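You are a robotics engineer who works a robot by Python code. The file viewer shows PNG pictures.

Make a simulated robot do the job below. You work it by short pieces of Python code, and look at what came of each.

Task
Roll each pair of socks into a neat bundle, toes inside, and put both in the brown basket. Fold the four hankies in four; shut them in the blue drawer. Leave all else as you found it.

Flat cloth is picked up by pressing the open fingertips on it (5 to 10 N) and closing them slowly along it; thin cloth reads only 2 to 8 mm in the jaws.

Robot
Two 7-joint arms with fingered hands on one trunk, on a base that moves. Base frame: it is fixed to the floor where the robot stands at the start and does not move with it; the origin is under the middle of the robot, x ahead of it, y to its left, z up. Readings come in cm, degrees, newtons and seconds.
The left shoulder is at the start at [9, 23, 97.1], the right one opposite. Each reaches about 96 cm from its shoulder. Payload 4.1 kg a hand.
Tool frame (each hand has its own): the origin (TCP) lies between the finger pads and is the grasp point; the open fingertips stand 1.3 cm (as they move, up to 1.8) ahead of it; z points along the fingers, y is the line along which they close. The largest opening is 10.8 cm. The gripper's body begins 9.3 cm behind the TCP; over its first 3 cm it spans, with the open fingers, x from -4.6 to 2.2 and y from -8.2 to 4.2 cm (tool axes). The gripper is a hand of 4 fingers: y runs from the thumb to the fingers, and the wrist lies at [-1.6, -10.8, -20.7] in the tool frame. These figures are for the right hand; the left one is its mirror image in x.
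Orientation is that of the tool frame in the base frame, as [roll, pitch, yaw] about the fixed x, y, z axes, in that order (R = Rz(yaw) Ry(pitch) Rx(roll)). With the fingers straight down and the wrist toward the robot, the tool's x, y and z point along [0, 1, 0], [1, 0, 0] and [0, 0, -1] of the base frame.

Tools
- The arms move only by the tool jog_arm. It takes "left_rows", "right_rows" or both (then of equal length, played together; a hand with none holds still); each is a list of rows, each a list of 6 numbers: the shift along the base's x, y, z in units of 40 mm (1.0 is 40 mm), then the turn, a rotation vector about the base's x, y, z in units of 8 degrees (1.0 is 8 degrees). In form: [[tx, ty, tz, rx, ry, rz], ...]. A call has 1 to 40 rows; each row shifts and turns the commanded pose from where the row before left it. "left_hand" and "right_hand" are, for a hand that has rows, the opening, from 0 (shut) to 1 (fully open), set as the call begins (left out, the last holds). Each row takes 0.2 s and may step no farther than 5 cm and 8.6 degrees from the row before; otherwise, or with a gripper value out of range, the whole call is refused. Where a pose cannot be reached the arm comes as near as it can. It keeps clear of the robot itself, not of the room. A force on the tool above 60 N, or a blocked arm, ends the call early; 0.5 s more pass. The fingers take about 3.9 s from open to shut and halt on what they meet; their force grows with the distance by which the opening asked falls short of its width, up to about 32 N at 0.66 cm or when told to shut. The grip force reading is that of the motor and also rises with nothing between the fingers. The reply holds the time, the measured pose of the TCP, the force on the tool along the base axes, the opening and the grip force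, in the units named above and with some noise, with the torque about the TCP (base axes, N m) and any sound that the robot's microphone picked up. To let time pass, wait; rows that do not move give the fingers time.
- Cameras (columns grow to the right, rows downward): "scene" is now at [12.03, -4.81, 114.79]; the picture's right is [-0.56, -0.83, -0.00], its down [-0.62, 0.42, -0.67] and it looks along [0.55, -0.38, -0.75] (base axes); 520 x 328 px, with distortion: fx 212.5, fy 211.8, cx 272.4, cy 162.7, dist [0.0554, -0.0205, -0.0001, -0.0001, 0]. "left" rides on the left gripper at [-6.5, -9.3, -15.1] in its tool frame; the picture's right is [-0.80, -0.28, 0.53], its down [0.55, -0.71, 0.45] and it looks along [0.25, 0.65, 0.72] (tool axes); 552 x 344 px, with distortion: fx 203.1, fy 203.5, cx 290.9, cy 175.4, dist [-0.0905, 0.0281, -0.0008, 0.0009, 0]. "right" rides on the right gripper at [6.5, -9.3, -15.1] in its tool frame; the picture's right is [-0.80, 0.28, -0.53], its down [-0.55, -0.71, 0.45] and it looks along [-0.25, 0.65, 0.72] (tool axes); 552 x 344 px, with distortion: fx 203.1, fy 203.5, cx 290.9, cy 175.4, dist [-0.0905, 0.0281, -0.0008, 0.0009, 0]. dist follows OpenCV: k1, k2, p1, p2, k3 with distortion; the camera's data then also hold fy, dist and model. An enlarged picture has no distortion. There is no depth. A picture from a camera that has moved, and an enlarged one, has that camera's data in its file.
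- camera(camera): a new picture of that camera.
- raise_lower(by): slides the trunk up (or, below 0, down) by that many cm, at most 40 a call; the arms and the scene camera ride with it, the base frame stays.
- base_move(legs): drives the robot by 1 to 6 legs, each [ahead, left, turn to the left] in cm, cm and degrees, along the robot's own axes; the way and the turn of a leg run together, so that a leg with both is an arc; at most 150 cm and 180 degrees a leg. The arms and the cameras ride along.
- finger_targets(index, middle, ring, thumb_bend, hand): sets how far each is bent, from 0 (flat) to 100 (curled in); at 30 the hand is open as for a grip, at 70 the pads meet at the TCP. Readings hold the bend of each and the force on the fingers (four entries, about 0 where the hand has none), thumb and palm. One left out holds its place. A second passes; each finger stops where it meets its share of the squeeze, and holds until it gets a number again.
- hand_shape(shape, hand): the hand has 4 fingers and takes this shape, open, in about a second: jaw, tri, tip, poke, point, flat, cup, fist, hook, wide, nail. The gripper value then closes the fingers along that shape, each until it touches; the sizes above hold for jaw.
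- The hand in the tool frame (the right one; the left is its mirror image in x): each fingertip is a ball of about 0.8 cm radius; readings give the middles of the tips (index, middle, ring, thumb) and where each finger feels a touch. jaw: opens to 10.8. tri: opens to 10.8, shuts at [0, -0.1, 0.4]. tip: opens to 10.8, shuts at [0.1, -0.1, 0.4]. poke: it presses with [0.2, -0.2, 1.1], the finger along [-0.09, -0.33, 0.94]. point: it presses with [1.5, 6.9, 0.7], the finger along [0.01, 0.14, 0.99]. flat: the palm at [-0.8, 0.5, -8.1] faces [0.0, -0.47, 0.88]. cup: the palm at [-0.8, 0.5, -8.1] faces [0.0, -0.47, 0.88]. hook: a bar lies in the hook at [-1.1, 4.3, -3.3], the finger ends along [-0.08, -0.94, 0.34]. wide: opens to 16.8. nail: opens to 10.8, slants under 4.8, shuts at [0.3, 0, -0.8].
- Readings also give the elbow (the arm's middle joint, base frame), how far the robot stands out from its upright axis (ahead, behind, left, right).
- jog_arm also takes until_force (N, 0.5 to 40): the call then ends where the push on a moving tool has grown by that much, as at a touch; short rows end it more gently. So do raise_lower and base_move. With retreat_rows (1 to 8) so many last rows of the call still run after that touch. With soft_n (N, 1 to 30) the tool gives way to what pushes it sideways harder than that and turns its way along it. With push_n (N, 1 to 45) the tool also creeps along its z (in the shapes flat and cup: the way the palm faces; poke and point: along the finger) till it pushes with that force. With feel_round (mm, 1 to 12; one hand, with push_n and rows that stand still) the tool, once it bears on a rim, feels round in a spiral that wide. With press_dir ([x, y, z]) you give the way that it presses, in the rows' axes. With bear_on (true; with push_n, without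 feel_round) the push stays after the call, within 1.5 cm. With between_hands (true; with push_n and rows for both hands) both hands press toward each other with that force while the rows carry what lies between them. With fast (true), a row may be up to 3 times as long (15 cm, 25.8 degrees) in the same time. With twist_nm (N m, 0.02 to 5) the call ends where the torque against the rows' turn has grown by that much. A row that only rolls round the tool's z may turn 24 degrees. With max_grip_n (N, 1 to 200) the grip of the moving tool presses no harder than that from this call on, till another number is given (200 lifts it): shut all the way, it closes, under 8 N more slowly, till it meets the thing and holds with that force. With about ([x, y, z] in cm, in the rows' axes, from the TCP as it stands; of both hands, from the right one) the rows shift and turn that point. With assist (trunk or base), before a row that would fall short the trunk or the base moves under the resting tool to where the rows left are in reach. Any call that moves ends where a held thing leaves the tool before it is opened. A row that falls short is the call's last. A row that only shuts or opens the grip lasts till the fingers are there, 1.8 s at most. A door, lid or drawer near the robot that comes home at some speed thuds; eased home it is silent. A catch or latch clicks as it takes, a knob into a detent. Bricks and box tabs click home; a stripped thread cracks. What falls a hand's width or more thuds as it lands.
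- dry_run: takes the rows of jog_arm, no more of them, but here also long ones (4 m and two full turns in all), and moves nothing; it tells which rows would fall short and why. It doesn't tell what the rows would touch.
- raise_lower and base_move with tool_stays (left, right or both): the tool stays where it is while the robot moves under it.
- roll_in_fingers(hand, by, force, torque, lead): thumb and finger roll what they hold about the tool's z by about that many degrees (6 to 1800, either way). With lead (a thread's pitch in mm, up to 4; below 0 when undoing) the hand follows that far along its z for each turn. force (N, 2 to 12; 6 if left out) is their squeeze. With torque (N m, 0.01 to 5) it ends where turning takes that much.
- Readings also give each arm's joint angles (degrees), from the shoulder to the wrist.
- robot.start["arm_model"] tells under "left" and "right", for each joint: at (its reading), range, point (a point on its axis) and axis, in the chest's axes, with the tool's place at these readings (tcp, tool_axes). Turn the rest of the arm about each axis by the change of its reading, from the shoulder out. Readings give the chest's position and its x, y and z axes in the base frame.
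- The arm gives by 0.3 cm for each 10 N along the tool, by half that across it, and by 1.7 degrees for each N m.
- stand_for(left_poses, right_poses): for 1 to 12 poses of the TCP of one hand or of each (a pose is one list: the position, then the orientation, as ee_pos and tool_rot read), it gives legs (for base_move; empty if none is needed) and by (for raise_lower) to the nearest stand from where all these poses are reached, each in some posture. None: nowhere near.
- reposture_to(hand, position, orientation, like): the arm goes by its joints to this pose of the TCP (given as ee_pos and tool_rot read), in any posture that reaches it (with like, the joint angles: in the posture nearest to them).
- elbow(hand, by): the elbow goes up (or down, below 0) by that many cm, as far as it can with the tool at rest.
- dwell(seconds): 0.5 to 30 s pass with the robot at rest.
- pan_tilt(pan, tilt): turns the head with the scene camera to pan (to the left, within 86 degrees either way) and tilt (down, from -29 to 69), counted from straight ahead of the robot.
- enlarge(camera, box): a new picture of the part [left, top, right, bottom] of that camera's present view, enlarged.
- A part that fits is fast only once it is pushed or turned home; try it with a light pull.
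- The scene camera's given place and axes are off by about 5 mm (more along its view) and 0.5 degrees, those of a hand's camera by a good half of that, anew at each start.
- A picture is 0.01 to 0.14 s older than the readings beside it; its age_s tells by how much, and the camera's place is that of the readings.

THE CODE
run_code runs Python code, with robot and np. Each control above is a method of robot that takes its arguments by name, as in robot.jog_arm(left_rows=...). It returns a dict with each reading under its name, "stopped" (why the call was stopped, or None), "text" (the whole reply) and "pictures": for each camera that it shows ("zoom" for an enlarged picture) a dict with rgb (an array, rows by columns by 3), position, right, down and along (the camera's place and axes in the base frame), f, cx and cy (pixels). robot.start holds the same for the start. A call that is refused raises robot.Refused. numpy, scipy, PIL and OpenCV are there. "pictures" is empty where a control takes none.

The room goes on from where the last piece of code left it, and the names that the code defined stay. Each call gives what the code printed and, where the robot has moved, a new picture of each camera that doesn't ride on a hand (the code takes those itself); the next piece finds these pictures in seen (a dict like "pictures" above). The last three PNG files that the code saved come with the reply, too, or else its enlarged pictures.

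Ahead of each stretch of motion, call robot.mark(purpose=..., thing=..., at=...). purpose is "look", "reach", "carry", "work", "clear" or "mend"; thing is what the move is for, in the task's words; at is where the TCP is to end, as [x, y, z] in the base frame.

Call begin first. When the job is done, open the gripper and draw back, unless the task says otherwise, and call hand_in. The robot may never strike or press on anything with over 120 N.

Request:
begin()

```text
The code runs in /workdir/runs/start0.
time_s: 0.0
left_ee_pos: [67.36, -1.93, 100.99]
left_tool_rot: [-179.6, -0.4, 90.0]
left_wrist_force: [0.0, 0.0, 0.0]
left_ft_torque: [0.0, 0.0, 0.0]
left_gripper_width: 10.77
left_gripper_force: 0.2
left_shape: jaw
left_bend: [30.0, 30.0, 30.0, 30.0]
left_finger forces: [0.0, 0.1, 0.0, 0.0, 0.0, 0.1]
left_fingertips: [[-0.89, 6.21, 0.38], [1.06, 6.28, 0.4], [2.75, 6.27, -0.01], [0.74, -6.09, 0.24]]
left_joint angles: [113.8, 38.7, -74.2, 70.2, -96.7, 85.4, -123.4]
left_elbow: [42.3, 29.1, 115.3]
right_ee_pos: [37.26, -55.87, 87.71]
right_tool_rot: [-179.9, -0.1, 90.0]
right_wrist_force: [0.0, 0.0, 0.0]
right_ft_torque: [0.0, 0.0, 0.0]
right_gripper_width: 10.8
right_gripper_force: 0.0
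right_shape: jaw
right_bend: [30.0, 30.0, 30.0, 30.0]
right_finger forces: [0.1, 0.0, 0.0, 0.0, 0.0, 0.0]
right_fingertips: [[0.94, 6.11, 0.37], [-1.03, 6.24, 0.36], [-2.83, 6.22, 0.01], [-0.78, -6.11, 0.26]]
right_joint angles: [-44.7, 78.8, 69.1, 131.3, 91.1, -78.0, 22.5]
right_elbow: [-4.7, -60.8, 93.9]
trunk travel left (down, up): [-44.9, 49.1]
robot x, y, heading: [0.09, 0.11, -0.1]
stands out: [76.0, 29.0, 36.0, 68.0]
chest position: [0.27, -0.18, 94.18]
chest axes: [[1.0, 0.0, -0.0029], [0.0, 1.0, 0.002], [0.0029, -0.002, 1.0]]
head pan, tilt: [-34.3, 48.0]
at 0 s; pictures: scene
```

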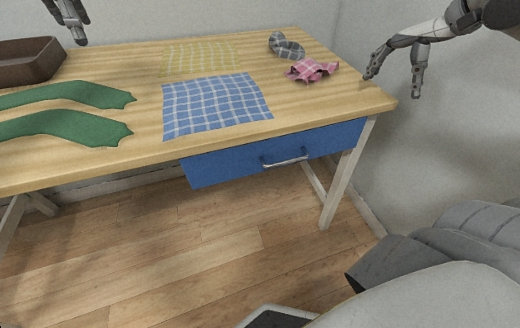

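```python
import json, os
from PIL import Image
print(robot.start.keys())
print({k:(v if k!='rgb' else v.shape) for k,v in robot.start['pictures']['scene'].items()})
print(robot.start['arm_model'])
def save(p,name,scale=2):
    im=Image.fromarray(p['rgb'])
    if scale!=1: im=im.resize((im.width*scale,im.height*scale),Image.LANCZOS)
    im.save(name)
for c in ['left','right','scene']:
    r=robot.camera(camera=c)
    p=r['pictures'][c]
    print(c,{k:(v if k!='rgb' else v.shape) for k,v in p.items()})
    save(p,c+'.png')
print(os.getcwd())
```

```text
dict_keys(['stopped', 'text', 'time_s', 'left_ee_pos', 'left_tool_rot', 'left_wrist_force', 'left_ft_torque', 'left_gripper_width', 'left_gripper_force', 'left_shape', 'left_bend', 'left_finger forces', 'left_fingertips', 'left_joint angles', 'left_elbow', 'right_ee_pos', 'right_tool_rot', 'right_wrist_force', 'right_ft_torque', 'right_gripper_width', 'right_gripper_force', 'right_shape', 'right_bend', 'right_finger forces', 'right_fingertips', 'right_joint angles', 'right_elbow', 'trunk travel left (down, up)', 'robot x, y, heading', 'stands out', 'chest position', 'chest axes', 'head pan, tilt', 'pictures', 'arm_model'])
{'position': array([ 12.03,  -4.81, 114.79]), 'right': array([-5.638e-01, -8.259e-01, -1.000e-04]), 'down': array([-0.6154,  0.4201, -0.667 ]), 'along': array([ 0.5509, -0.376 , -0.7451]), 'f': 212.5, 'cx': 272.4, 'cy': 162.7, 'fy': 211.8, 'dist': array([ 0.0554, -0.0205, -0.0001, -0.0001,  0.    ]), 'model': 'radial', 'age_s': 0.127, 'rgb': (328, 520, 3)}
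{'left': {'at': [113.79, 38.69, -74.23, 70.23, -96.7, 85.37, -123.41], 'range': [[-66.0, 170.0], [-23.0, 147.0], [-147.0, 147.0], [2.0, 144.0], [-164.0, 164.0], [-115.0, 115.0], [-172.0, 172.0]], 'point': [[6.73, 16.76, 0.02], [8.71, 23.22, 2.92], [18.48, 25.98, 8.31], [41.93, 29.36, 21.23], [49.38, 22.32, 25.28], [55.98, 0.05, 27.92], [59.29, 0.06, 23.53]], 'axis': [[0.0008, -0.9559, -0.2936], [-0.4059, -0.2686, 0.8736], [-0.85, -0.2403, -0.4688], [0.4819, 0.0049, -0.8762], [-0.4878, 0.8322, -0.2636], [0.6667, 0.5501, 0.5029], [-0.6011, -0.0023, 0.7992]], 'slides': [False, False, False, False, False, False, False], 'tcp': [66.79, -1.52, 7.21], 'tool_axes': [[-0.0008, 1.0, 0.0022], [1.0, 0.0008, -0.0009], [-0.0009, 0.0022, -1.0]]}, 'right': {'at': [-44.73, 78.85, 69.09, 131.25, 91.14, -78.02, 22.52], 'range': [[-66.0, 170.0], [-23.0, 147.0], [-147.0, 147.0], [2.0, 144.0], [-164.0, 164.0], [-115.0, 115.0], [-172.0, 172.0]], 'point': [[6.73, -16.37, 0.08], [5.2, -23.55, 0.69], [1.36, -34.35, -0.01], [-4.97, -60.58, -0.22], [4.89, -59.51, 4.59], [25.85, -57.08, 14.66], [29.18, -57.09, 10.28]], 'axis': [[-0.0008, -0.9547, 0.2975], [-0.7123, 0.2094, 0.6699], [-0.334, -0.9406, -0.0611], [-0.4452, 0.1002, 0.8898], [0.8449, 0.3763, 0.3803], [0.3055, -0.9229, 0.2344], [0.605, -0.002, -0.7962]], 'slides': [False, False, False, False, False, False, False], 'tcp': [36.75, -55.51, -6.0], 'tool_axes': [[-0.0006, 1.0, -0.0029], [1.0, 0.0006, 0.004], [0.004, -0.0029, -1.0]]}}
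left {'position': array([ 58.18,  -8.63, 116.04]), 'right': array([-0.286 , -0.7953, -0.5346]), 'down': array([-0.7089,  0.5509, -0.4404]), 'along': array([ 0.6447,  0.253 , -0.7214]), 'f': 203.1, 'cx': 290.9, 'cy': 175.4, 'fy': 203.5, 'dist': array([-0.0905,  0.0281, -0.0008,  0.0009,  0.    ]), 'model': 'radial', 'age_s': 0.127, 'rgb': (344, 552, 3)}
right {'position': array([ 27.86, -49.25, 102.79]), 'right': array([ 0.2842, -0.7975,  0.5321]), 'down': array([-0.7063, -0.5495, -0.4463]), 'along': array([ 0.6483, -0.249 , -0.7194]), 'f': 203.1, 'cx': 290.9, 'cy': 175.4, 'fy': 203.5, 'dist': array([-0.0905,  0.0281, -0.0008,  0.0009,  0.    ]), 'model': 'radial', 'age_s': 0.109, 'rgb': (344, 552, 3)}
scene {'position': array([ 12.03,  -4.81, 114.79]), 'right': array([-5.638e-01, -8.259e-01, -1.000e-04]), 'down': array([-0.6154,  0.4201, -0.667 ]), 'along': array([ 0.5509, -0.376 , -0.7451]), 'f': 212.5, 'cx': 272.4, 'cy': 162.7, 'fy': 211.8, 'dist': array([ 0.0554, -0.0205, -0.0001, -0.0001,  0.    ]), 'model': 'radial', 'age_s': 0.127, 'rgb': (328, 520, 3)}
/workdir/runs/start0
at 0 s; pictures: left.png, right.png, scene.png
```

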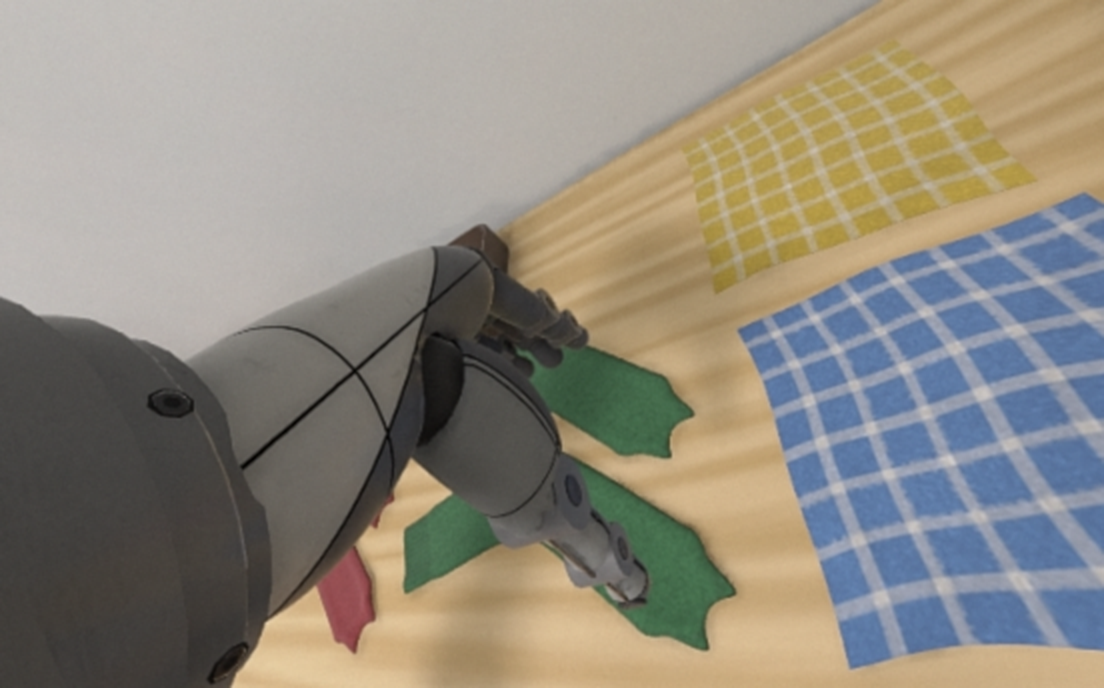

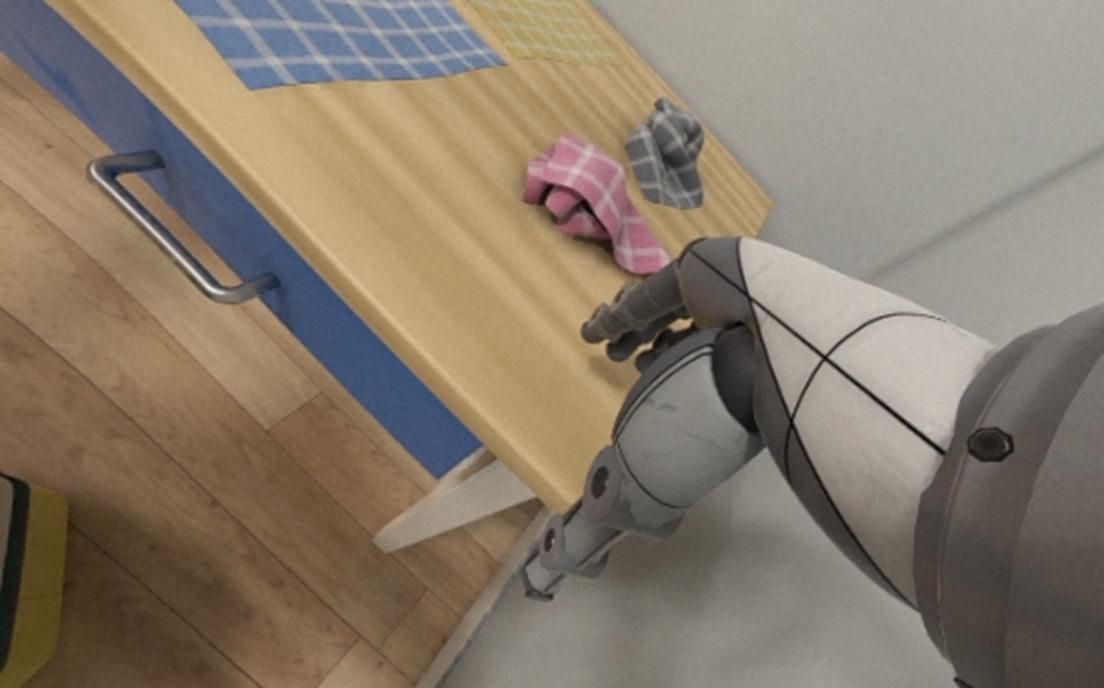

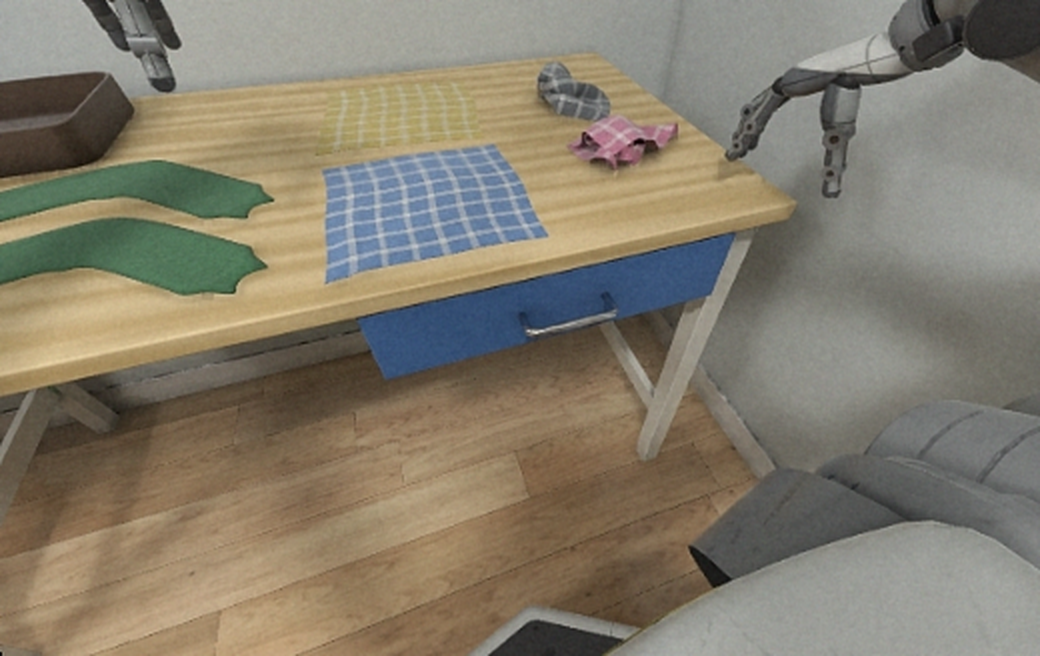

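```python
import cv2
from scipy.spatial.transform import Rotation as Rot
P0={c:robot.camera(camera=c)['pictures'][c] for c in ['left','right','scene']}
def K(p): return np.array([[p['f'],0,p['cx']],[0,p.get('fy',p['f']),p['cy']],[0,0,1.]])
def D(p): 
    d=p.get('dist',None)
    return np.zeros(5) if d is None else np.array(d,float)
def Rm(p): return np.array([p['right'],p['down'],p['along']],float)
def ray(p,uv):
    uv=np.array(uv,float).reshape(-1,1,2)
    n=cv2.undistortPointsIter(uv,K(p),D(p),None,None,(cv2.TERM_CRITERIA_COUNT|cv2.TERM_CRITERIA_EPS,50,1e-9)).reshape(-1,2)
    d=np.c_[n,np.ones(len(n))]@Rm(p)
    return d/np.linalg.norm(d,axis=1,keepdims=True)
def onz(p,uv,z):
    d=ray(p,uv); o=np.array(p['position'],float)
    t=(z-o[2])/d[:,2]
    return o+d*t[:,None]
def proj(p,X):
    X=np.array(X,float).reshape(-1,3)
    c=(X-np.array(p['position']))@Rm(p).T
    x=c[:,0]/c[:,2]; y=c[:,1]/c[:,2]
    k1,k2,p1,p2,k3=D(p); r2=x*x+y*y
    s=1+k1*r2+k2*r2**2+k3*r2**3
    xd=x*s+2*p1*x*y+p2*(r2+2*x*x); yd=y*s+p1*(r2+2*y*y)+2*p2*x*y
    uv=np.c_[p['f']*xd+p['cx'],p.get('fy',p['f'])*yd+p['cy']]
    uv[(c[:,2]<=0)|(r2>3.5)]=-1e4
    return uv
def tri(obs):
    A=np.zeros((3,3));b=np.zeros(3);L=[]
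    for p,uv in obs:
        d=ray(p,uv)[0];o=np.array(p['position'],float);M=np.eye(3)-np.outer(d,d);A+=M;b+=M@o;L.append((M,o))
    X=np.linalg.solve(A,b)
    return X,[round(float(np.linalg.norm(M@(X-o))),2) for M,o in L]
np.set_printoptions(precision=2,suppress=True,linewidth=160)
S,Lc,Rc=P0['scene'],P0['left'],P0['right']
print(tri([(S,(324/2,169/2)),(Lc,(738/2,328/2))]))
print(tri([(S,(327/2,283/2)),(Lc,(850/2,668/2))]))
print(tri([(S,(496/2,145/2)),(Lc,(1087/2,193/2)),(Rc,(506/2,65/2))]))
print(tri([(S,(548/2,237/2)),(Rc,(249/2,90/2))]))
print(tri([(S,(274/2,200/2)),(Lc,(694/2,413/2))]))
robot.mark(purpose='look',thing='socks and basket',at=[67.4,-1.9,101])
r=robot.pan_tilt(pan=20,tilt=45)
print(r['text']); print(r['pictures'].keys())
```

```text
(array([ 79.16, -11.71,  82.96]), [0.13, 0.13])
(array([54.73, -4.98, 82.43]), [0.18, 0.18])
(array([ 73.15, -36.66,  82.42]), [0.22, 0.21, 0.11])
(array([ 48.26, -29.99,  82.33]), [0.07, 0.07])
(array([74.31, -4.16, 82.92]), [0.35, 0.35])
time_s: 1.6
left_ee_pos: [67.37, -1.91, 101.0]
left_tool_rot: [-179.6, -0.4, 90.0]
left_wrist_force: [-0.9, -0.7, -1.0]
left_ft_torque: [0.07, -0.26, 0.14]
left_gripper_width: 10.77
left_gripper_force: 0.0
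left_shape: jaw
left_bend: [30.0, 30.0, 30.0, 30.0]
left_finger forces: [0.0, 0.0, 0.1, 0.1, 0.0, 0.0]
left_fingertips: [[-0.89, 6.21, 0.38], [1.06, 6.28, 0.4], [2.75, 6.27, -0.01], [0.74, -6.09, 0.24]]
left_joint angles: [113.8, 38.7, -74.2, 70.1, -96.7, 85.4, -123.5]
left_elbow: [42.3, 29.1, 115.4]
right_ee_pos: [37.27, -55.91, 87.68]
right_tool_rot: [-179.8, -0.1, 90.0]
right_wrist_force: [0.6, 0.0, 0.3]
right_ft_torque: [-0.03, 0.09, 0.02]
right_gripper_width: 10.8
right_gripper_force: 0.1
right_shape: jaw
right_bend: [30.0, 30.0, 30.0, 30.0]
right_finger forces: [0.0, 0.0, 0.0, 0.0, 0.0, 0.1]
right_fingertips: [[0.94, 6.11, 0.37], [-1.03, 6.24, 0.36], [-2.83, 6.22, 0.01], [-0.78, -6.11, 0.26]]
right_joint angles: [-44.7, 78.9, 69.0, 131.1, 91.2, -78.0, 22.5]
right_elbow: [-4.7, -60.8, 93.9]
trunk travel left (down, up): [-44.9, 49.1]
robot x, y, heading: [0.09, 0.11, -0.1]
stands out: [76.0, 29.0, 36.0, 68.0]
chest position: [0.27, -0.18, 94.18]
chest axes: [[1.0, 0.0, -0.0029], [0.0, 1.0, 0.002], [0.0029, -0.002, 1.0]]
head pan, tilt: [19.9, 44.9]
dict_keys([])
at 2 s; pictures: scene
```

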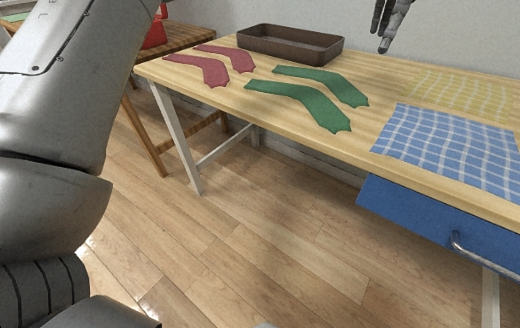

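```python
S1=seen['scene']
ZT=82.4
def topview(p,xr,yr,z=None,res=0.1,grid=10,M=None):
    # image: up = +x, left = +y
    if z is None: z=ZT
    xs=np.arange(xr[1],xr[0],-res); ys=np.arange(yr[1],yr[0],-res)
    X,Y=np.meshgrid(xs,ys,indexing='ij')
    pts=np.c_[X.ravel(),Y.ravel(),np.full(X.size,z)]
    if M is not None: pts=M(pts)
    uv=proj(p,pts).reshape(X.shape+(2,)).astype(np.float32)
    im=cv2.remap(p['rgb'],uv[...,0],uv[...,1],cv2.INTER_CUBIC)
    im=np.ascontiguousarray(im)
    if grid:
        ov=im.copy()
        for x in np.arange(np.ceil(xr[0]/grid)*grid,xr[1],grid):
            i=int(round((xr[1]-x)/res)); cv2.line(ov,(0,i),(im.shape[1],i),(0,0,0),1)
        for y in np.arange(np.ceil(yr[0]/grid)*grid,yr[1],grid):
            j=int(round((yr[1]-y)/res)); cv2.line(ov,(j,0),(j,im.shape[0]),(0,0,0),1)
        im=cv2.addWeighted(ov,0.35,im,0.65,0)
        for x in np.arange(np.ceil(xr[0]/grid)*grid,xr[1],grid):
            i=int(round((xr[1]-x)/res)); cv2.putText(im,'%g'%x,(2,i-2),cv2.FONT_HERSHEY_SIMPLEX,0.45,(255,0,0),1)
        for y in np.arange(np.ceil(yr[0]/grid)*grid,yr[1],grid):
            j=int(round((yr[1]-y)/res)); cv2.putText(im,'%g'%y,(j+2,12),cv2.FONT_HERSHEY_SIMPLEX,0.45,(255,0,0),1)
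    return im
Image.fromarray(topview(S1,(30,140),(-40,110),res=0.125)).save('t1.png')
Image.fromarray(topview(S,(20,120),(-90,40),res=0.125)).save('t0.png')
z=robot.enlarge(camera='scene',box=[120,0,390,170])['pictures']['zoom']
print({k:(v if k!='rgb' else v.shape) for k,v in z.items()})
save(z,'z.png',1)
```

```text
{'position': array([ 13.21,   2.63, 115.24]), 'right': array([ 0.34, -0.94, -0.  ]), 'down': array([-0.67, -0.24, -0.71]), 'along': array([ 0.66,  0.24, -0.71]), 'f': 417.0, 'cx': 292.4, 'cy': 312.7, 'age_s': 0.128, 'rgb': (327, 520, 3)}
at 2 s; pictures: t1.png, t0.png, z.png
```

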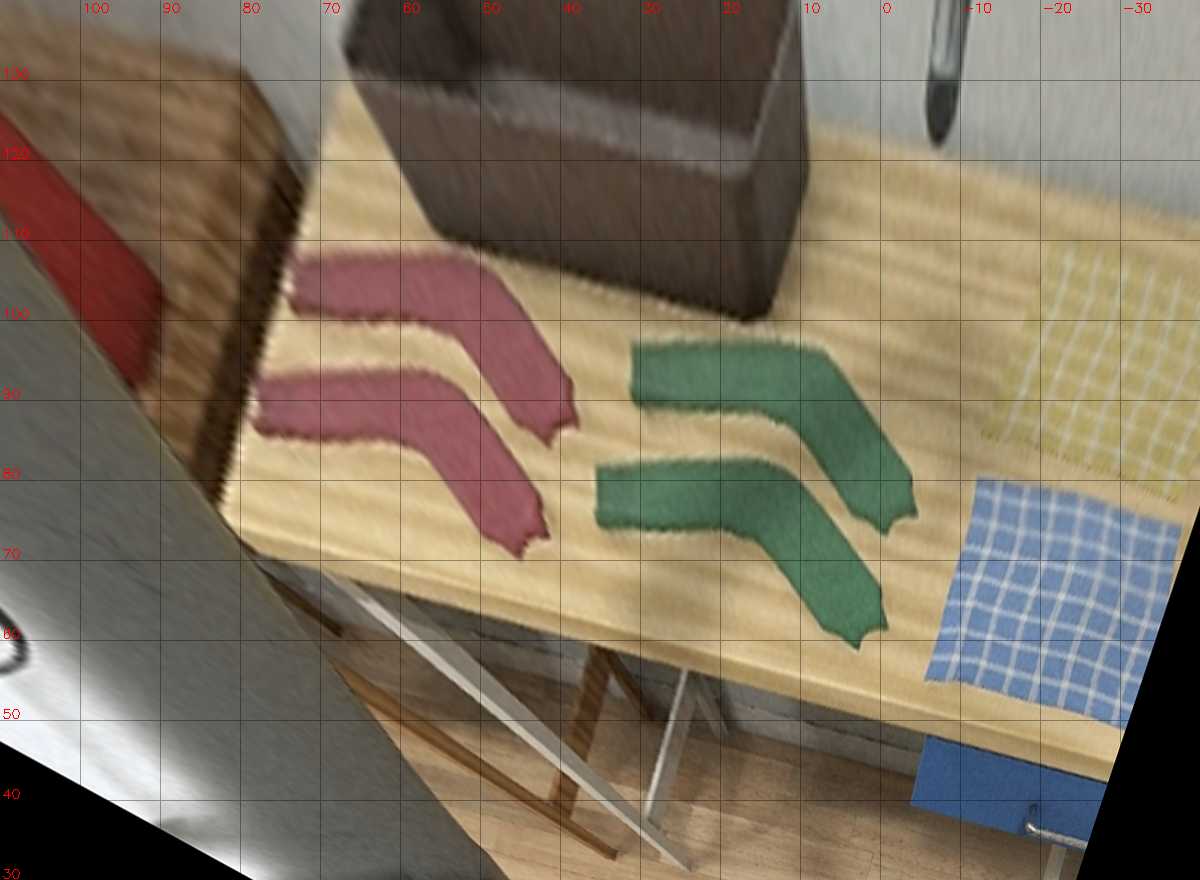

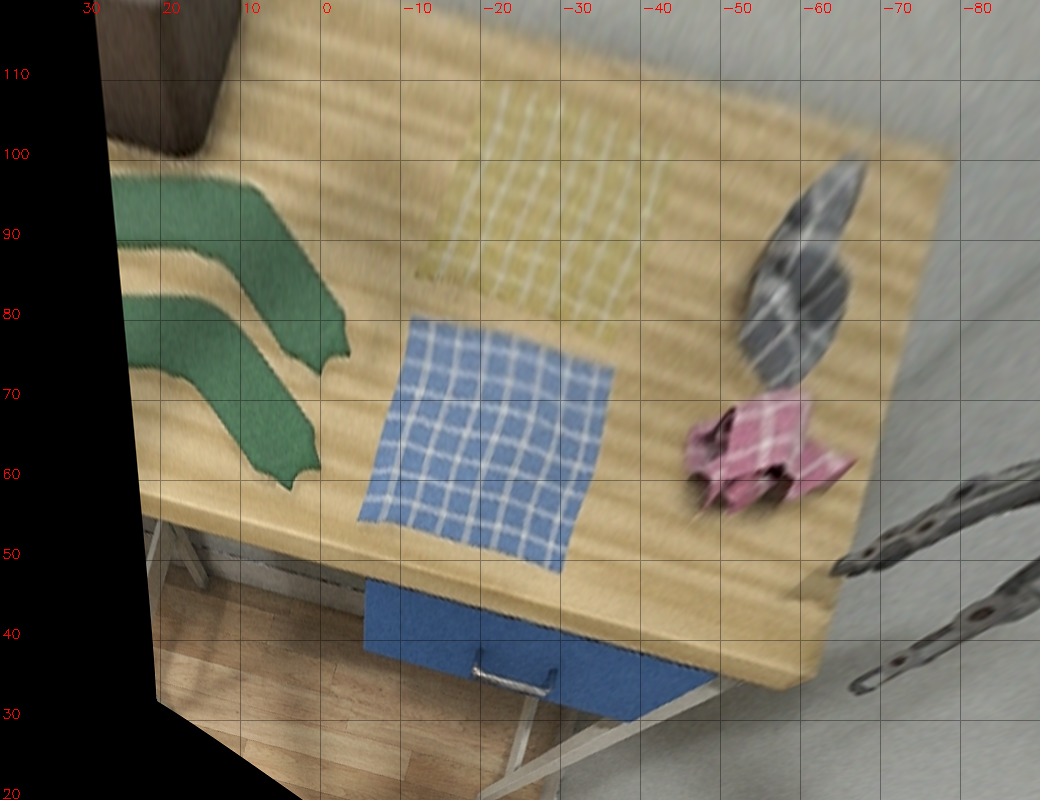

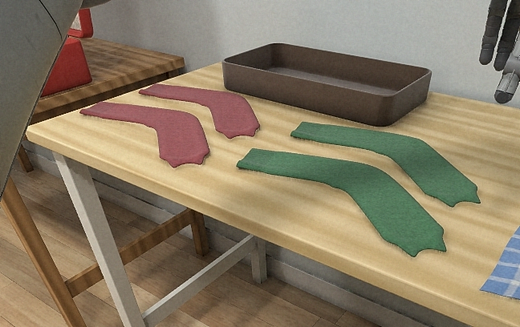

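```python
import time
print(onz(S,[(797/2,203/2),(594/2,53/2),(0,378/2),(135/2,97/2)],ZT))
print(onz(z,[(27,127),(460,327)],ZT))
# floor points
print('floor',onz(S,[(765/2,478/2),(690/2,385/2),(650/2,460/2),(100/2,425/2),(355/2,355/2)],0))
print('floor',onz(S1,[(200,195),(258,147),(165,178)],0))
print('handle',tri([(S,(527/2,333/2)),(Rc,(95/2,168/2))]),tri([(S,(614/2,315/2)),(Rc,(222/2,298/2))]))
print('post',tri([(S,(523/2,316/2)),(Rc,(160/2,160/2))]),tri([(S,(607/2,297/2)),(Rc,(274/2,282/2))]))
print('drawer corner',tri([(S,(712/2,295/2)),(Rc,(436/2,479/2))]))
print('table corner',tri([(S,(797/2,203/2)),(Rc,(566/2,505/2))]), tri([(S,(594/2,53/2)),(Rc,(772/2,205/2))]))
print('base',onz(S,[(530/2,607/2),(640/2,628/2),(465/2,655/2)],25))
zs=robot.enlarge(camera='left',box=[250,160,390,250])['pictures']['zoom']; save(zs,'z1.png',2)
zs=robot.enlarge(camera='right',box=[240,40,390,150])['pictures']['zoom']; save(zs,'z2.png',2)
zs=robot.enlarge(camera='scene',box=[230,55,380,150])['pictures']['zoom']; save(zs,'z3.png',2)
```

```text
[[ 35.16 -61.64  82.4 ]
 [ 99.4  -78.18  82.4 ]
 [ 58.13  22.49  82.4 ]
 [125.52   9.31  82.4 ]]
[[75.62 82.2  82.4 ]
 [48.05 -3.79 82.4 ]]
floor [[ 17.43 -80.58   0.  ]
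 [ 49.5  -86.63   0.  ]
 [ 38.28 -58.44   0.  ]
 [137.61  66.09   0.  ]
 [121.93  -2.18   0.  ]]
floor [[ 76.59  76.91   0.  ]
 [134.57  59.65   0.  ]
 [ 81.15 108.45   0.  ]]
handle (array([ 43.22, -23.22,  73.08]), [0.12, 0.12]) (array([ 39.61, -34.62,  73.15]), [0.41, 0.41])
post (array([ 46.14, -24.38,  73.22]), [0.26, 0.26]) (array([ 42.63, -35.97,  73.31]), [0.34, 0.34])
drawer corner (array([ 37.77, -53.75,  67.91]), [0.52, 0.52])
table corner (array([ 34.37, -57.84,  84.66]), [0.73, 0.73]) (array([100.66, -79.24,  81.95]), [0.02, 0.02])
base [[ 24.88 -10.44  25.  ]
 [ 11.88 -24.36  25.  ]
 [ 25.47   1.92  25.  ]]
at 2 s; pictures: z1.png, z2.png, z3.png
```

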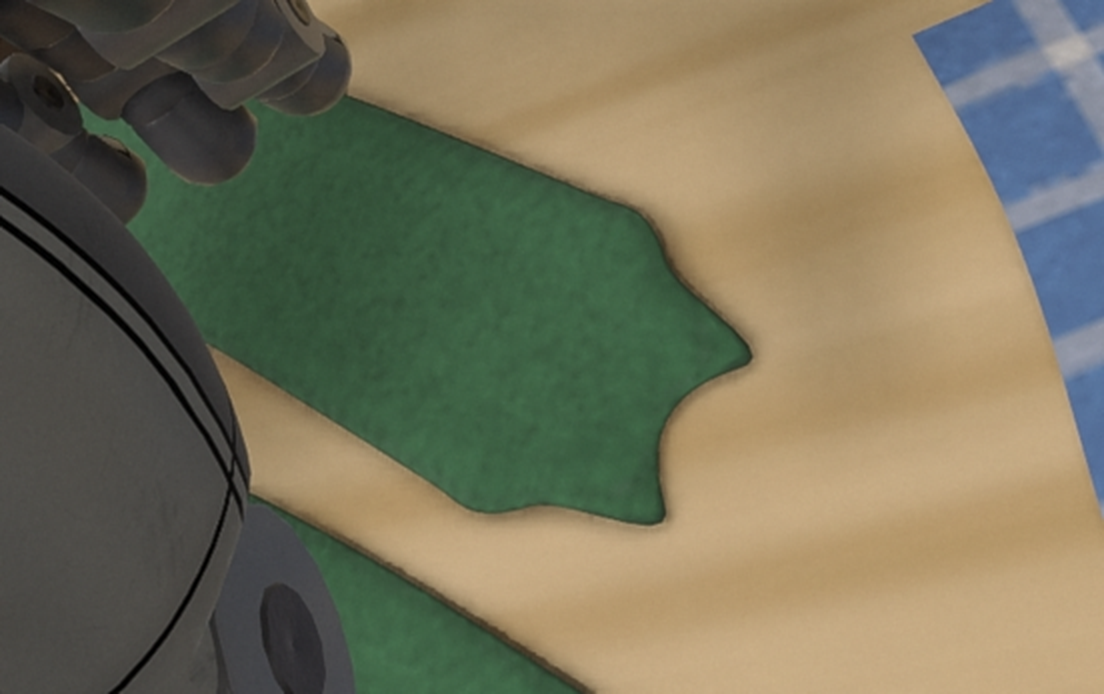

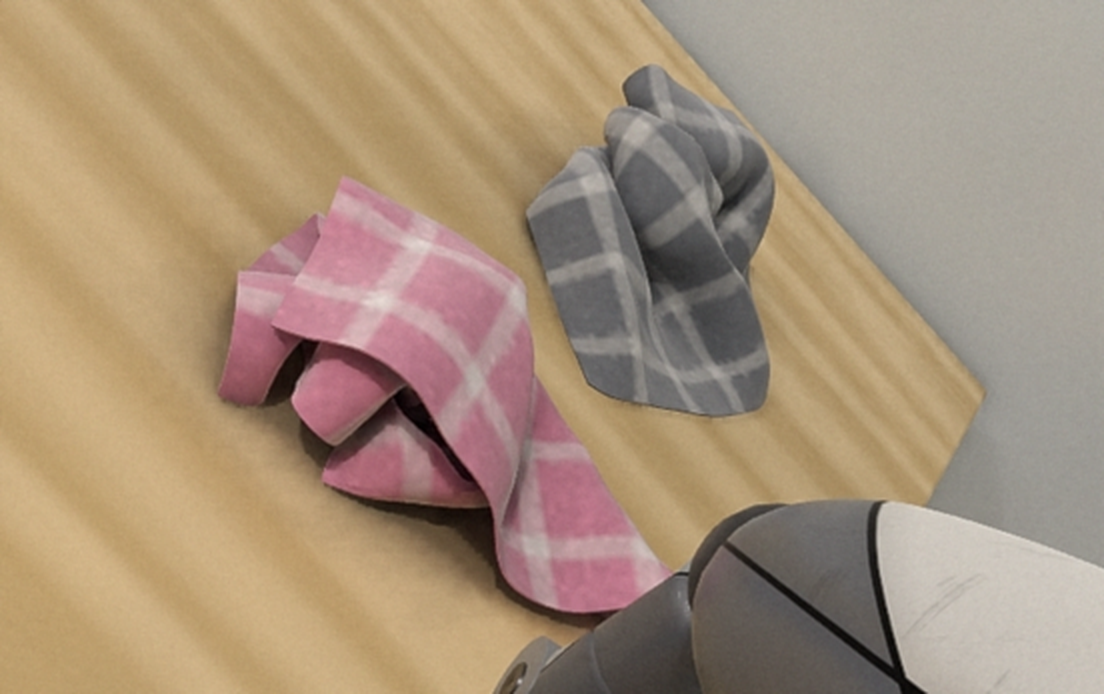

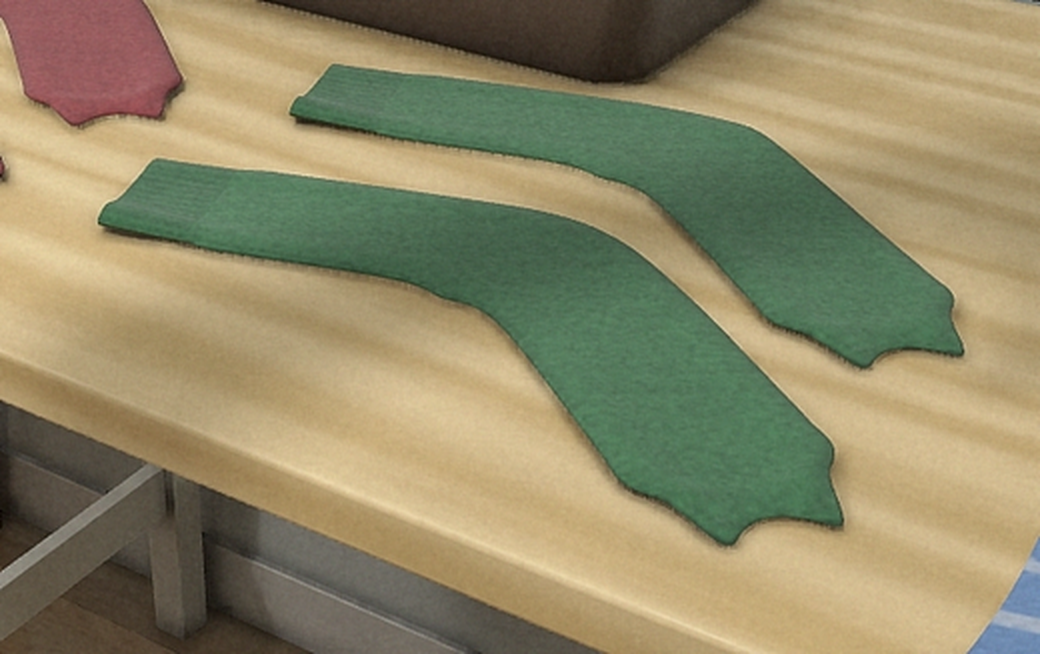

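```python
TH=np.radians(-15.6)
RT=Rot.from_euler('z',TH).as_matrix()   # table -> base
def T2B(p): return np.array(p,float)@RT.T
def B2T(p): return np.array(p,float)@RT
R0=np.array([[0,1,0],[1,0,0],[0,0,-1.]]).T
def ori(yaw=0,tilt=0,side=0):
    # table-frame orientation; yaw: heading of thumb->fingers; tilt>0: wrist leans toward the fingers' side; side>0: wrist leans to the right
    return Rot.from_euler('z',yaw,degrees=True).as_matrix()@Rot.from_euler('y',tilt,degrees=True).as_matrix()@Rot.from_euler('x',side,degrees=True).as_matrix()@R0
AM=robot.start['arm_model']
def fk(h,q,full=False):
    m=AM[h]; R=np.eye(3); t=np.zeros(3); pts=[];axs=[]
    for i in range(7):
        a=np.array(m['axis'][i]); p=np.array(m['point'][i])
        pts.append(R@p+t); axs.append(R@a)
        Ri=Rot.from_rotvec(a/np.linalg.norm(a)*np.radians(q[i]-m['at'][i])).as_matrix()
        t=R@(p-Ri@p)+t; R=R@Ri
    P=R@np.array(m['tcp'])+t; Rt=R@np.array(m['tool_axes']).T
    return (P,Rt,np.array(pts),np.array(axs)) if full else (P,Rt)
def ik(h,P,R,q0,it=100):
    q=np.array(q0,float); rg=np.array(AM[h]['range'])
    for k in range(it):
        p,r,pts,axs=fk(h,q,True)
        e=np.r_[P-p,30*Rot.from_matrix(R@r.T).as_rotvec()]
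        if np.linalg.norm(e)<0.02: break
        J=np.r_[np.cross(axs,p-pts).T,30*axs.T]
        dq=np.degrees(J.T@np.linalg.solve(J@J.T+4*np.eye(6),e))
        dq*=min(1,15/np.abs(dq).max())
        q=np.clip(q+dq,rg[:,0]+1,rg[:,1]-1)
    return q,np.linalg.norm(e)
ST=r
for h in ['left','right']:
    P,R_,pts,axs=fk(h,ST[h+'_joint angles'],True); print(P,pts[[1,3,5]],np.linalg.norm(pts[3]-pts[1]),np.linalg.norm(pts[5]-pts[3]))
    print('zero',fk(h,[0]*7,True)[2][[1,3,5]],fk(h,[0]*7)[0])
def tv(p,ur,vr,z=None,res=0.1,grid=5): return topview(p,ur,vr,z,res,grid,M=T2B)
Image.fromarray(tv(S1,(45,120),(0,105),res=0.1,grid=10)).save('t1.png')
Image.fromarray(tv(S,(45,120),(-55,45),res=0.1,grid=10)).save('t0.png')
```

```text
[66.84 -1.48  7.27] [[ 8.71 23.22  2.92]
 [41.92 29.36 21.24]
 [56.03  0.09 27.98]] 38.42556576717718 33.18485648605401
zero [[  6.72  24.11   0.01]
 [  9.99  24.04 -38.28]
 [  6.93  30.5  -71.31]] [  3.17  28.83 -94.36]
[ 36.78 -55.55  -6.02] [[  5.2  -23.55   0.69]
 [ -4.94 -60.59  -0.21]
 [ 25.9  -57.15  14.64]] 38.41194949834865 34.40255759839154
zero [[  6.73 -23.74   0.1 ]
 [  9.99 -23.81 -38.18]
 [  6.93 -30.39 -71.19]] [  3.18 -28.81 -94.24]
at 2 s; pictures: t1.png, t0.png
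```

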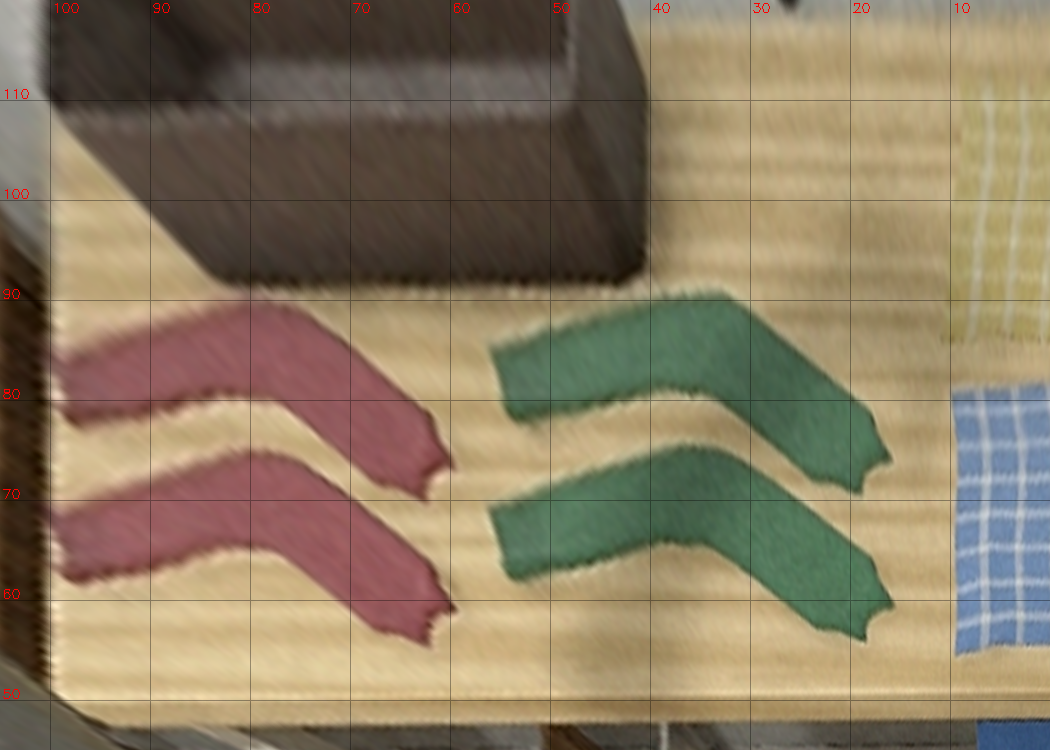

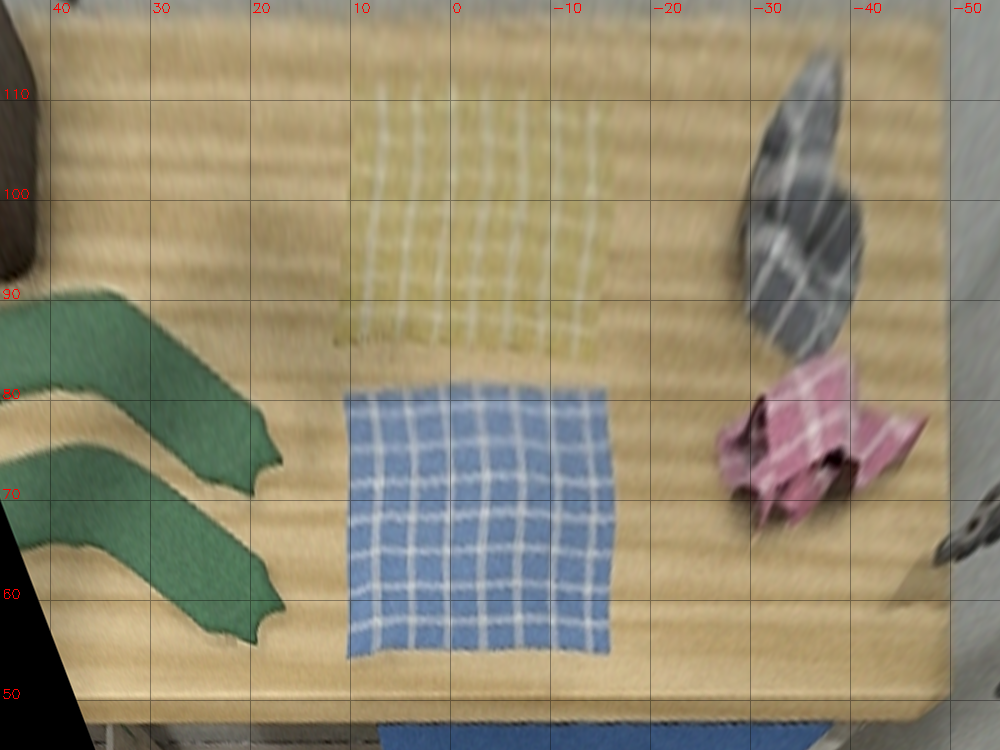

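```python
def postures(h,P,R,base,zc,n=30,seed=0):
    # base=(u,v,heading in table frame)
    Rb=Rot.from_euler('z',base[2],degrees=True).as_matrix()
    Pc=Rb.T@(np.array(P,float)-[base[0],base[1],zc]); Rc_=Rb.T@R
    rs=np.random.RandomState(seed); rg=np.array(AM[h]['range']); out=[]
    for i in range(n):
        q,e=ik(h,Pc,Rc_,rs.uniform(rg[:,0],rg[:,1])*0.7,60)
        if e<0.1:
            mg=np.minimum(q-rg[:,0],rg[:,1]-q).min()
            out.append((mg,q,Rb@fk(h,q,True)[2][3]+[base[0],base[1],zc]))
    out.sort(key=lambda a:-a[0]); return out
for zc in [114,122]:
  for h,P,R_ in [('right',(75.5,21.5,84),ori(52)),('right',(60,21.5,84),ori(52)),('right',(60,21.5,85),ori(52,-35)),('right',(64,26,86),ori(52,60)),('right',(68,50,86),ori(104,0)),('right',(68,50,86),ori(104,50)),('left',(83,51,84),ori(-76)),('left',(67,51,84),ori(-76)),('left',(67,51,84),ori(14))]:
    o=postures(h,P,R_,(18,36,0),zc,12)
    print(zc,h,P,len(o))
    for a in o[:2]: print('    ',round(a[0]),a[1].round(),a[2].round())
```

```text
114 right (75.5, 21.5, 84) 4
     22 [ 29.  32. -23. 122.  51. -89.   1.] [46. -5. 87.]
     22 [ 33.  42. -32. 122.  55. -78.   8.] [ 47. -10.  92.]
114 right (60, 21.5, 84) 3
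     1 [  15.   33.   -7.  131. -124.   95.  171.] [38. -8. 84.]
     1 [ 113.   57. -132.  138. -163.   28.  -82.] [ 56.  -5. 134.]
114 right (60, 21.5, 85) 5
     16 [ -10.   32.   -0.  128. -103.   52.  139.] [21. -8. 82.]
     16 [  -6.   52.  -14.  128. -101.   31.  147.] [ 24. -17.  90.]
114 right (64, 26, 86) 3
     1 [  68.   32.  -66.  110.   89. -114.   39.] [ 62.   2. 105.]
     1 [  68.   30.  -64.   86. -100.  114. -165.] [ 63.   3. 105.]
114 right (68, 50, 86) 8
     45 [  91.   28. -100.   85.  -51.   36.  127.] [ 65.   9. 118.]
     39 [ 85.  28. -90.  84. -62.  43. 133.] [ 65.   8. 114.]
114 right (68, 50, 86) 2
     21 [ 113.   -2. -118.   61.  -53.   67.  146.] [ 60.  31. 125.]
     12 [  82.    0.  -74.   84.   76. -103.   -6.] [ 62.  25. 108.]
114 left (83, 51, 84) 7
     45 [ 50.  46. -43.  99.  84. -69. -26.] [ 54.  82. 100.]
     43 [ 58.  50. -58.  76. -76.  60. 129.] [ 56.  83. 105.]
114 left (67, 51, 84) 8
     22 [ 40.  58. -42. 109. -93.  63. 150.] [ 47.  89. 101.]
     13 [ 27.  44. -26. 131.  70. -84. -12.] [44. 84. 90.]
114 left (67, 51, 84) 7
     17 [ 116.   37. -129.  127. -129.   59.  -38.] [ 61.  65. 134.]
     8 [  48.   48.  -47.  130. -145.  107.  -97.] [53. 83. 99.]
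122 right (75.5, 21.5, 84) 9
     28 [ 25.  35. -31. 116.  47. -75.  -1.] [44. -7. 94.]
     28 [ 25.  36. -32. 116.  48. -74.   0.] [44. -7. 95.]
122 right (60, 21.5, 84) 5
     3 [  5.  35. -31. 141.  35. -83.   4.] [31. -8. 90.]
     3 [ 10.  44. -38. 141.  35. -75.  12.] [ 33. -13.  94.]
122 right (60, 21.5, 85) 10
     26 [-14.  33.  -9. 118. -96.  41. 122.] [18. -8. 90.]
     26 [-13.  37. -13. 118. -94.  36. 122.] [ 19. -10.  91.]
122 right (64, 26, 86) 3
     2 [  59.   26.  -61.   81. -113.  113. -170.] [ 60.   4. 106.]
     1 [  58.   27.  -67.  104.   76. -114.   34.] [ 60.   3. 106.]
122 right (68, 50, 86) 9
     42 [ 75.  24. -88.  78. -69.  42. 130.] [ 64.   9. 115.]
     42 [ 56.  19. -62. 101.  73. -66. -22.] [ 59.   8. 104.]
122 right (68, 50, 86) 1
     14 [  73.   -3.  -76.   78.   66. -101.  -10.] [ 60.  25. 110.]
122 left (83, 51, 84) 9
     50 [ 45.  42. -44.  94.  79. -65. -31.] [ 53.  80. 104.]
     49 [ 51.  45. -55.  70. -81.  57. 123.] [ 55.  81. 108.]
122 left (67, 51, 84) 8
     30 [  29.   51.  -38.  104. -101.   64.  142.] [ 44.  87. 102.]
     18 [ 24.  47. -38. 126.  65. -70. -16.] [42. 86. 99.]
122 left (67, 51, 84) 9
     19 [ 103.   33. -128.  122. -138.   65.  -35.] [ 64.  65. 133.]
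     17 [  4.  -4. -26. 124. -26. -98.  29.] [30. 56. 84.]
at 2 s; pictures: none, as the robot has not moved
```

```python
LOG=[]
def upd(r):
    global ST
    ST=r; LOG.append({k:v for k,v in r.items() if k!='pictures'})
    if r.get('stopped'): print('STOPPED:',r['stopped'])
    return r
def pose(h):
    return B2T(ST[h+'_ee_pos']), RT.T@Rot.from_euler('xyz',ST[h+'_tool_rot'],degrees=True).as_matrix()
def angles(R):
    a=Rot.from_matrix(R@R0.T).as_euler('ZYX',degrees=True); return a
def basepose():
    x,y,hd=ST['robot x, y, heading']; p=B2T([x,y,0]); return np.array([p[0],p[1],hd-np.degrees(TH)])
def show(hs=('left','right')):
    for h in hs:
        P,R_=pose(h)
        print(h,'pos',P,'ypr',angles(R_).round(1),'F',B2T(ST[h+'_wrist_force']).round(1),'w',ST[h+'_gripper_width'],'gf',ST[h+'_gripper_force'],'ff',ST[h+'_finger forces'],'q',np.round(ST[h+'_joint angles']),'elb',B2T(ST[h+'_elbow']).round())
    print('t',ST['time_s'],'base',basepose(),'chest z',ST['chest position'][2])
def mark(purpose,thing,at): robot.mark(purpose=purpose,thing=thing,at=[float(round(a,1)) for a in T2B(at)])
def drive_leg(u,v,hd):
    # one leg as an arc ending at (u,v,hd) in the table frame
    b=basepose(); d=Rot.from_euler('z',-b[2],degrees=True).as_matrix()@np.array([u-b[0],v-b[1],0]); a=np.radians(hd-b[2])
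    if abs(a)>1e-3:
        V=np.array([[np.sin(a),-(1-np.cos(a))],[1-np.cos(a),np.sin(a)]])/a; d2=np.linalg.solve(V,d[:2])
    else: d2=d[:2]
    return [float(d2[0]),float(d2[1]),float(np.degrees(a))]
mark('reach','green socks',(83,51,100))
upd(robot.raise_lower(by=32))
leg=drive_leg(14,37,0); print(leg)
upd(robot.base_move(legs=[leg]))
upd(robot.pan_tilt(pan=0,tilt=50))
show()
```

```text
[18.844886240099736, 34.75875838289709, -15.5]
left pos [ 81.35  34.24 132.98] ypr [-0.5  0.4  0.4] F [-0.7  0.1 -2. ] w 10.77 gf 0.0 ff [0.0, 0.0, 0.0, 0.0, 0.0, 0.0] q [ 114.   39.  -74.   70.  -96.   85. -123.] elb [ 56.  66. 147.]
right pos [ 50.77 -19.44 119.7 ] ypr [-0.5  0.2  0.1] F [ 1.  -2.8  1.3] w 10.8 gf 0.0 ff [0.0, 0.0, 0.0, 0.0, 0.0, 0.0] q [-45.  79.  69. 131.  91. -78.  22.] elb [  9. -24. 126.]
t 10.2 base [13.99 36.52 -0.5 ] chest z 126.14
at 10 s; pictures: scene
```

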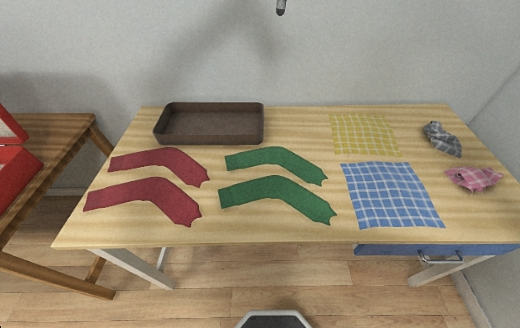

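```python
S2=seen['scene']
def cam(c): return robot.camera(camera=c)['pictures'][c]
def zoomto(c,ur,vr,zr=(82.4,86),p=None,pad=3):
    p=p or cam(c)
    pts=[(u,v,z) for u in ur for v in vr for z in zr]
    uv=proj(p,T2B(pts)); H,W=p['rgb'].shape[:2]
    b=[max(0,uv[:,0].min()-pad),max(0,uv[:,1].min()-pad),min(W,uv[:,0].max()+pad),min(H,uv[:,1].max()+pad)]
    return robot.enlarge(camera=c,box=[int(x) for x in b])['pictures']['zoom']
def sv(im,name): Image.fromarray(im).save(name)
def tz(p,uv,z): return B2T(onz(p,uv,z))
Z2=zoomto('scene',(52,95),(12,60))
save(Z2,'z1.png',2)
sv(tv(Z2,(52,95),(12,60),z=82.8,res=0.05),'t1.png')
Z2all=zoomto('scene',(50,120),(30,102)); save(Z2all,'z2.png',2)
print(B2T(S2['position']))
```

```text
[ 27.32  36.4  146.46]
at 10 s; pictures: z1.png, t1.png, z2.png
```

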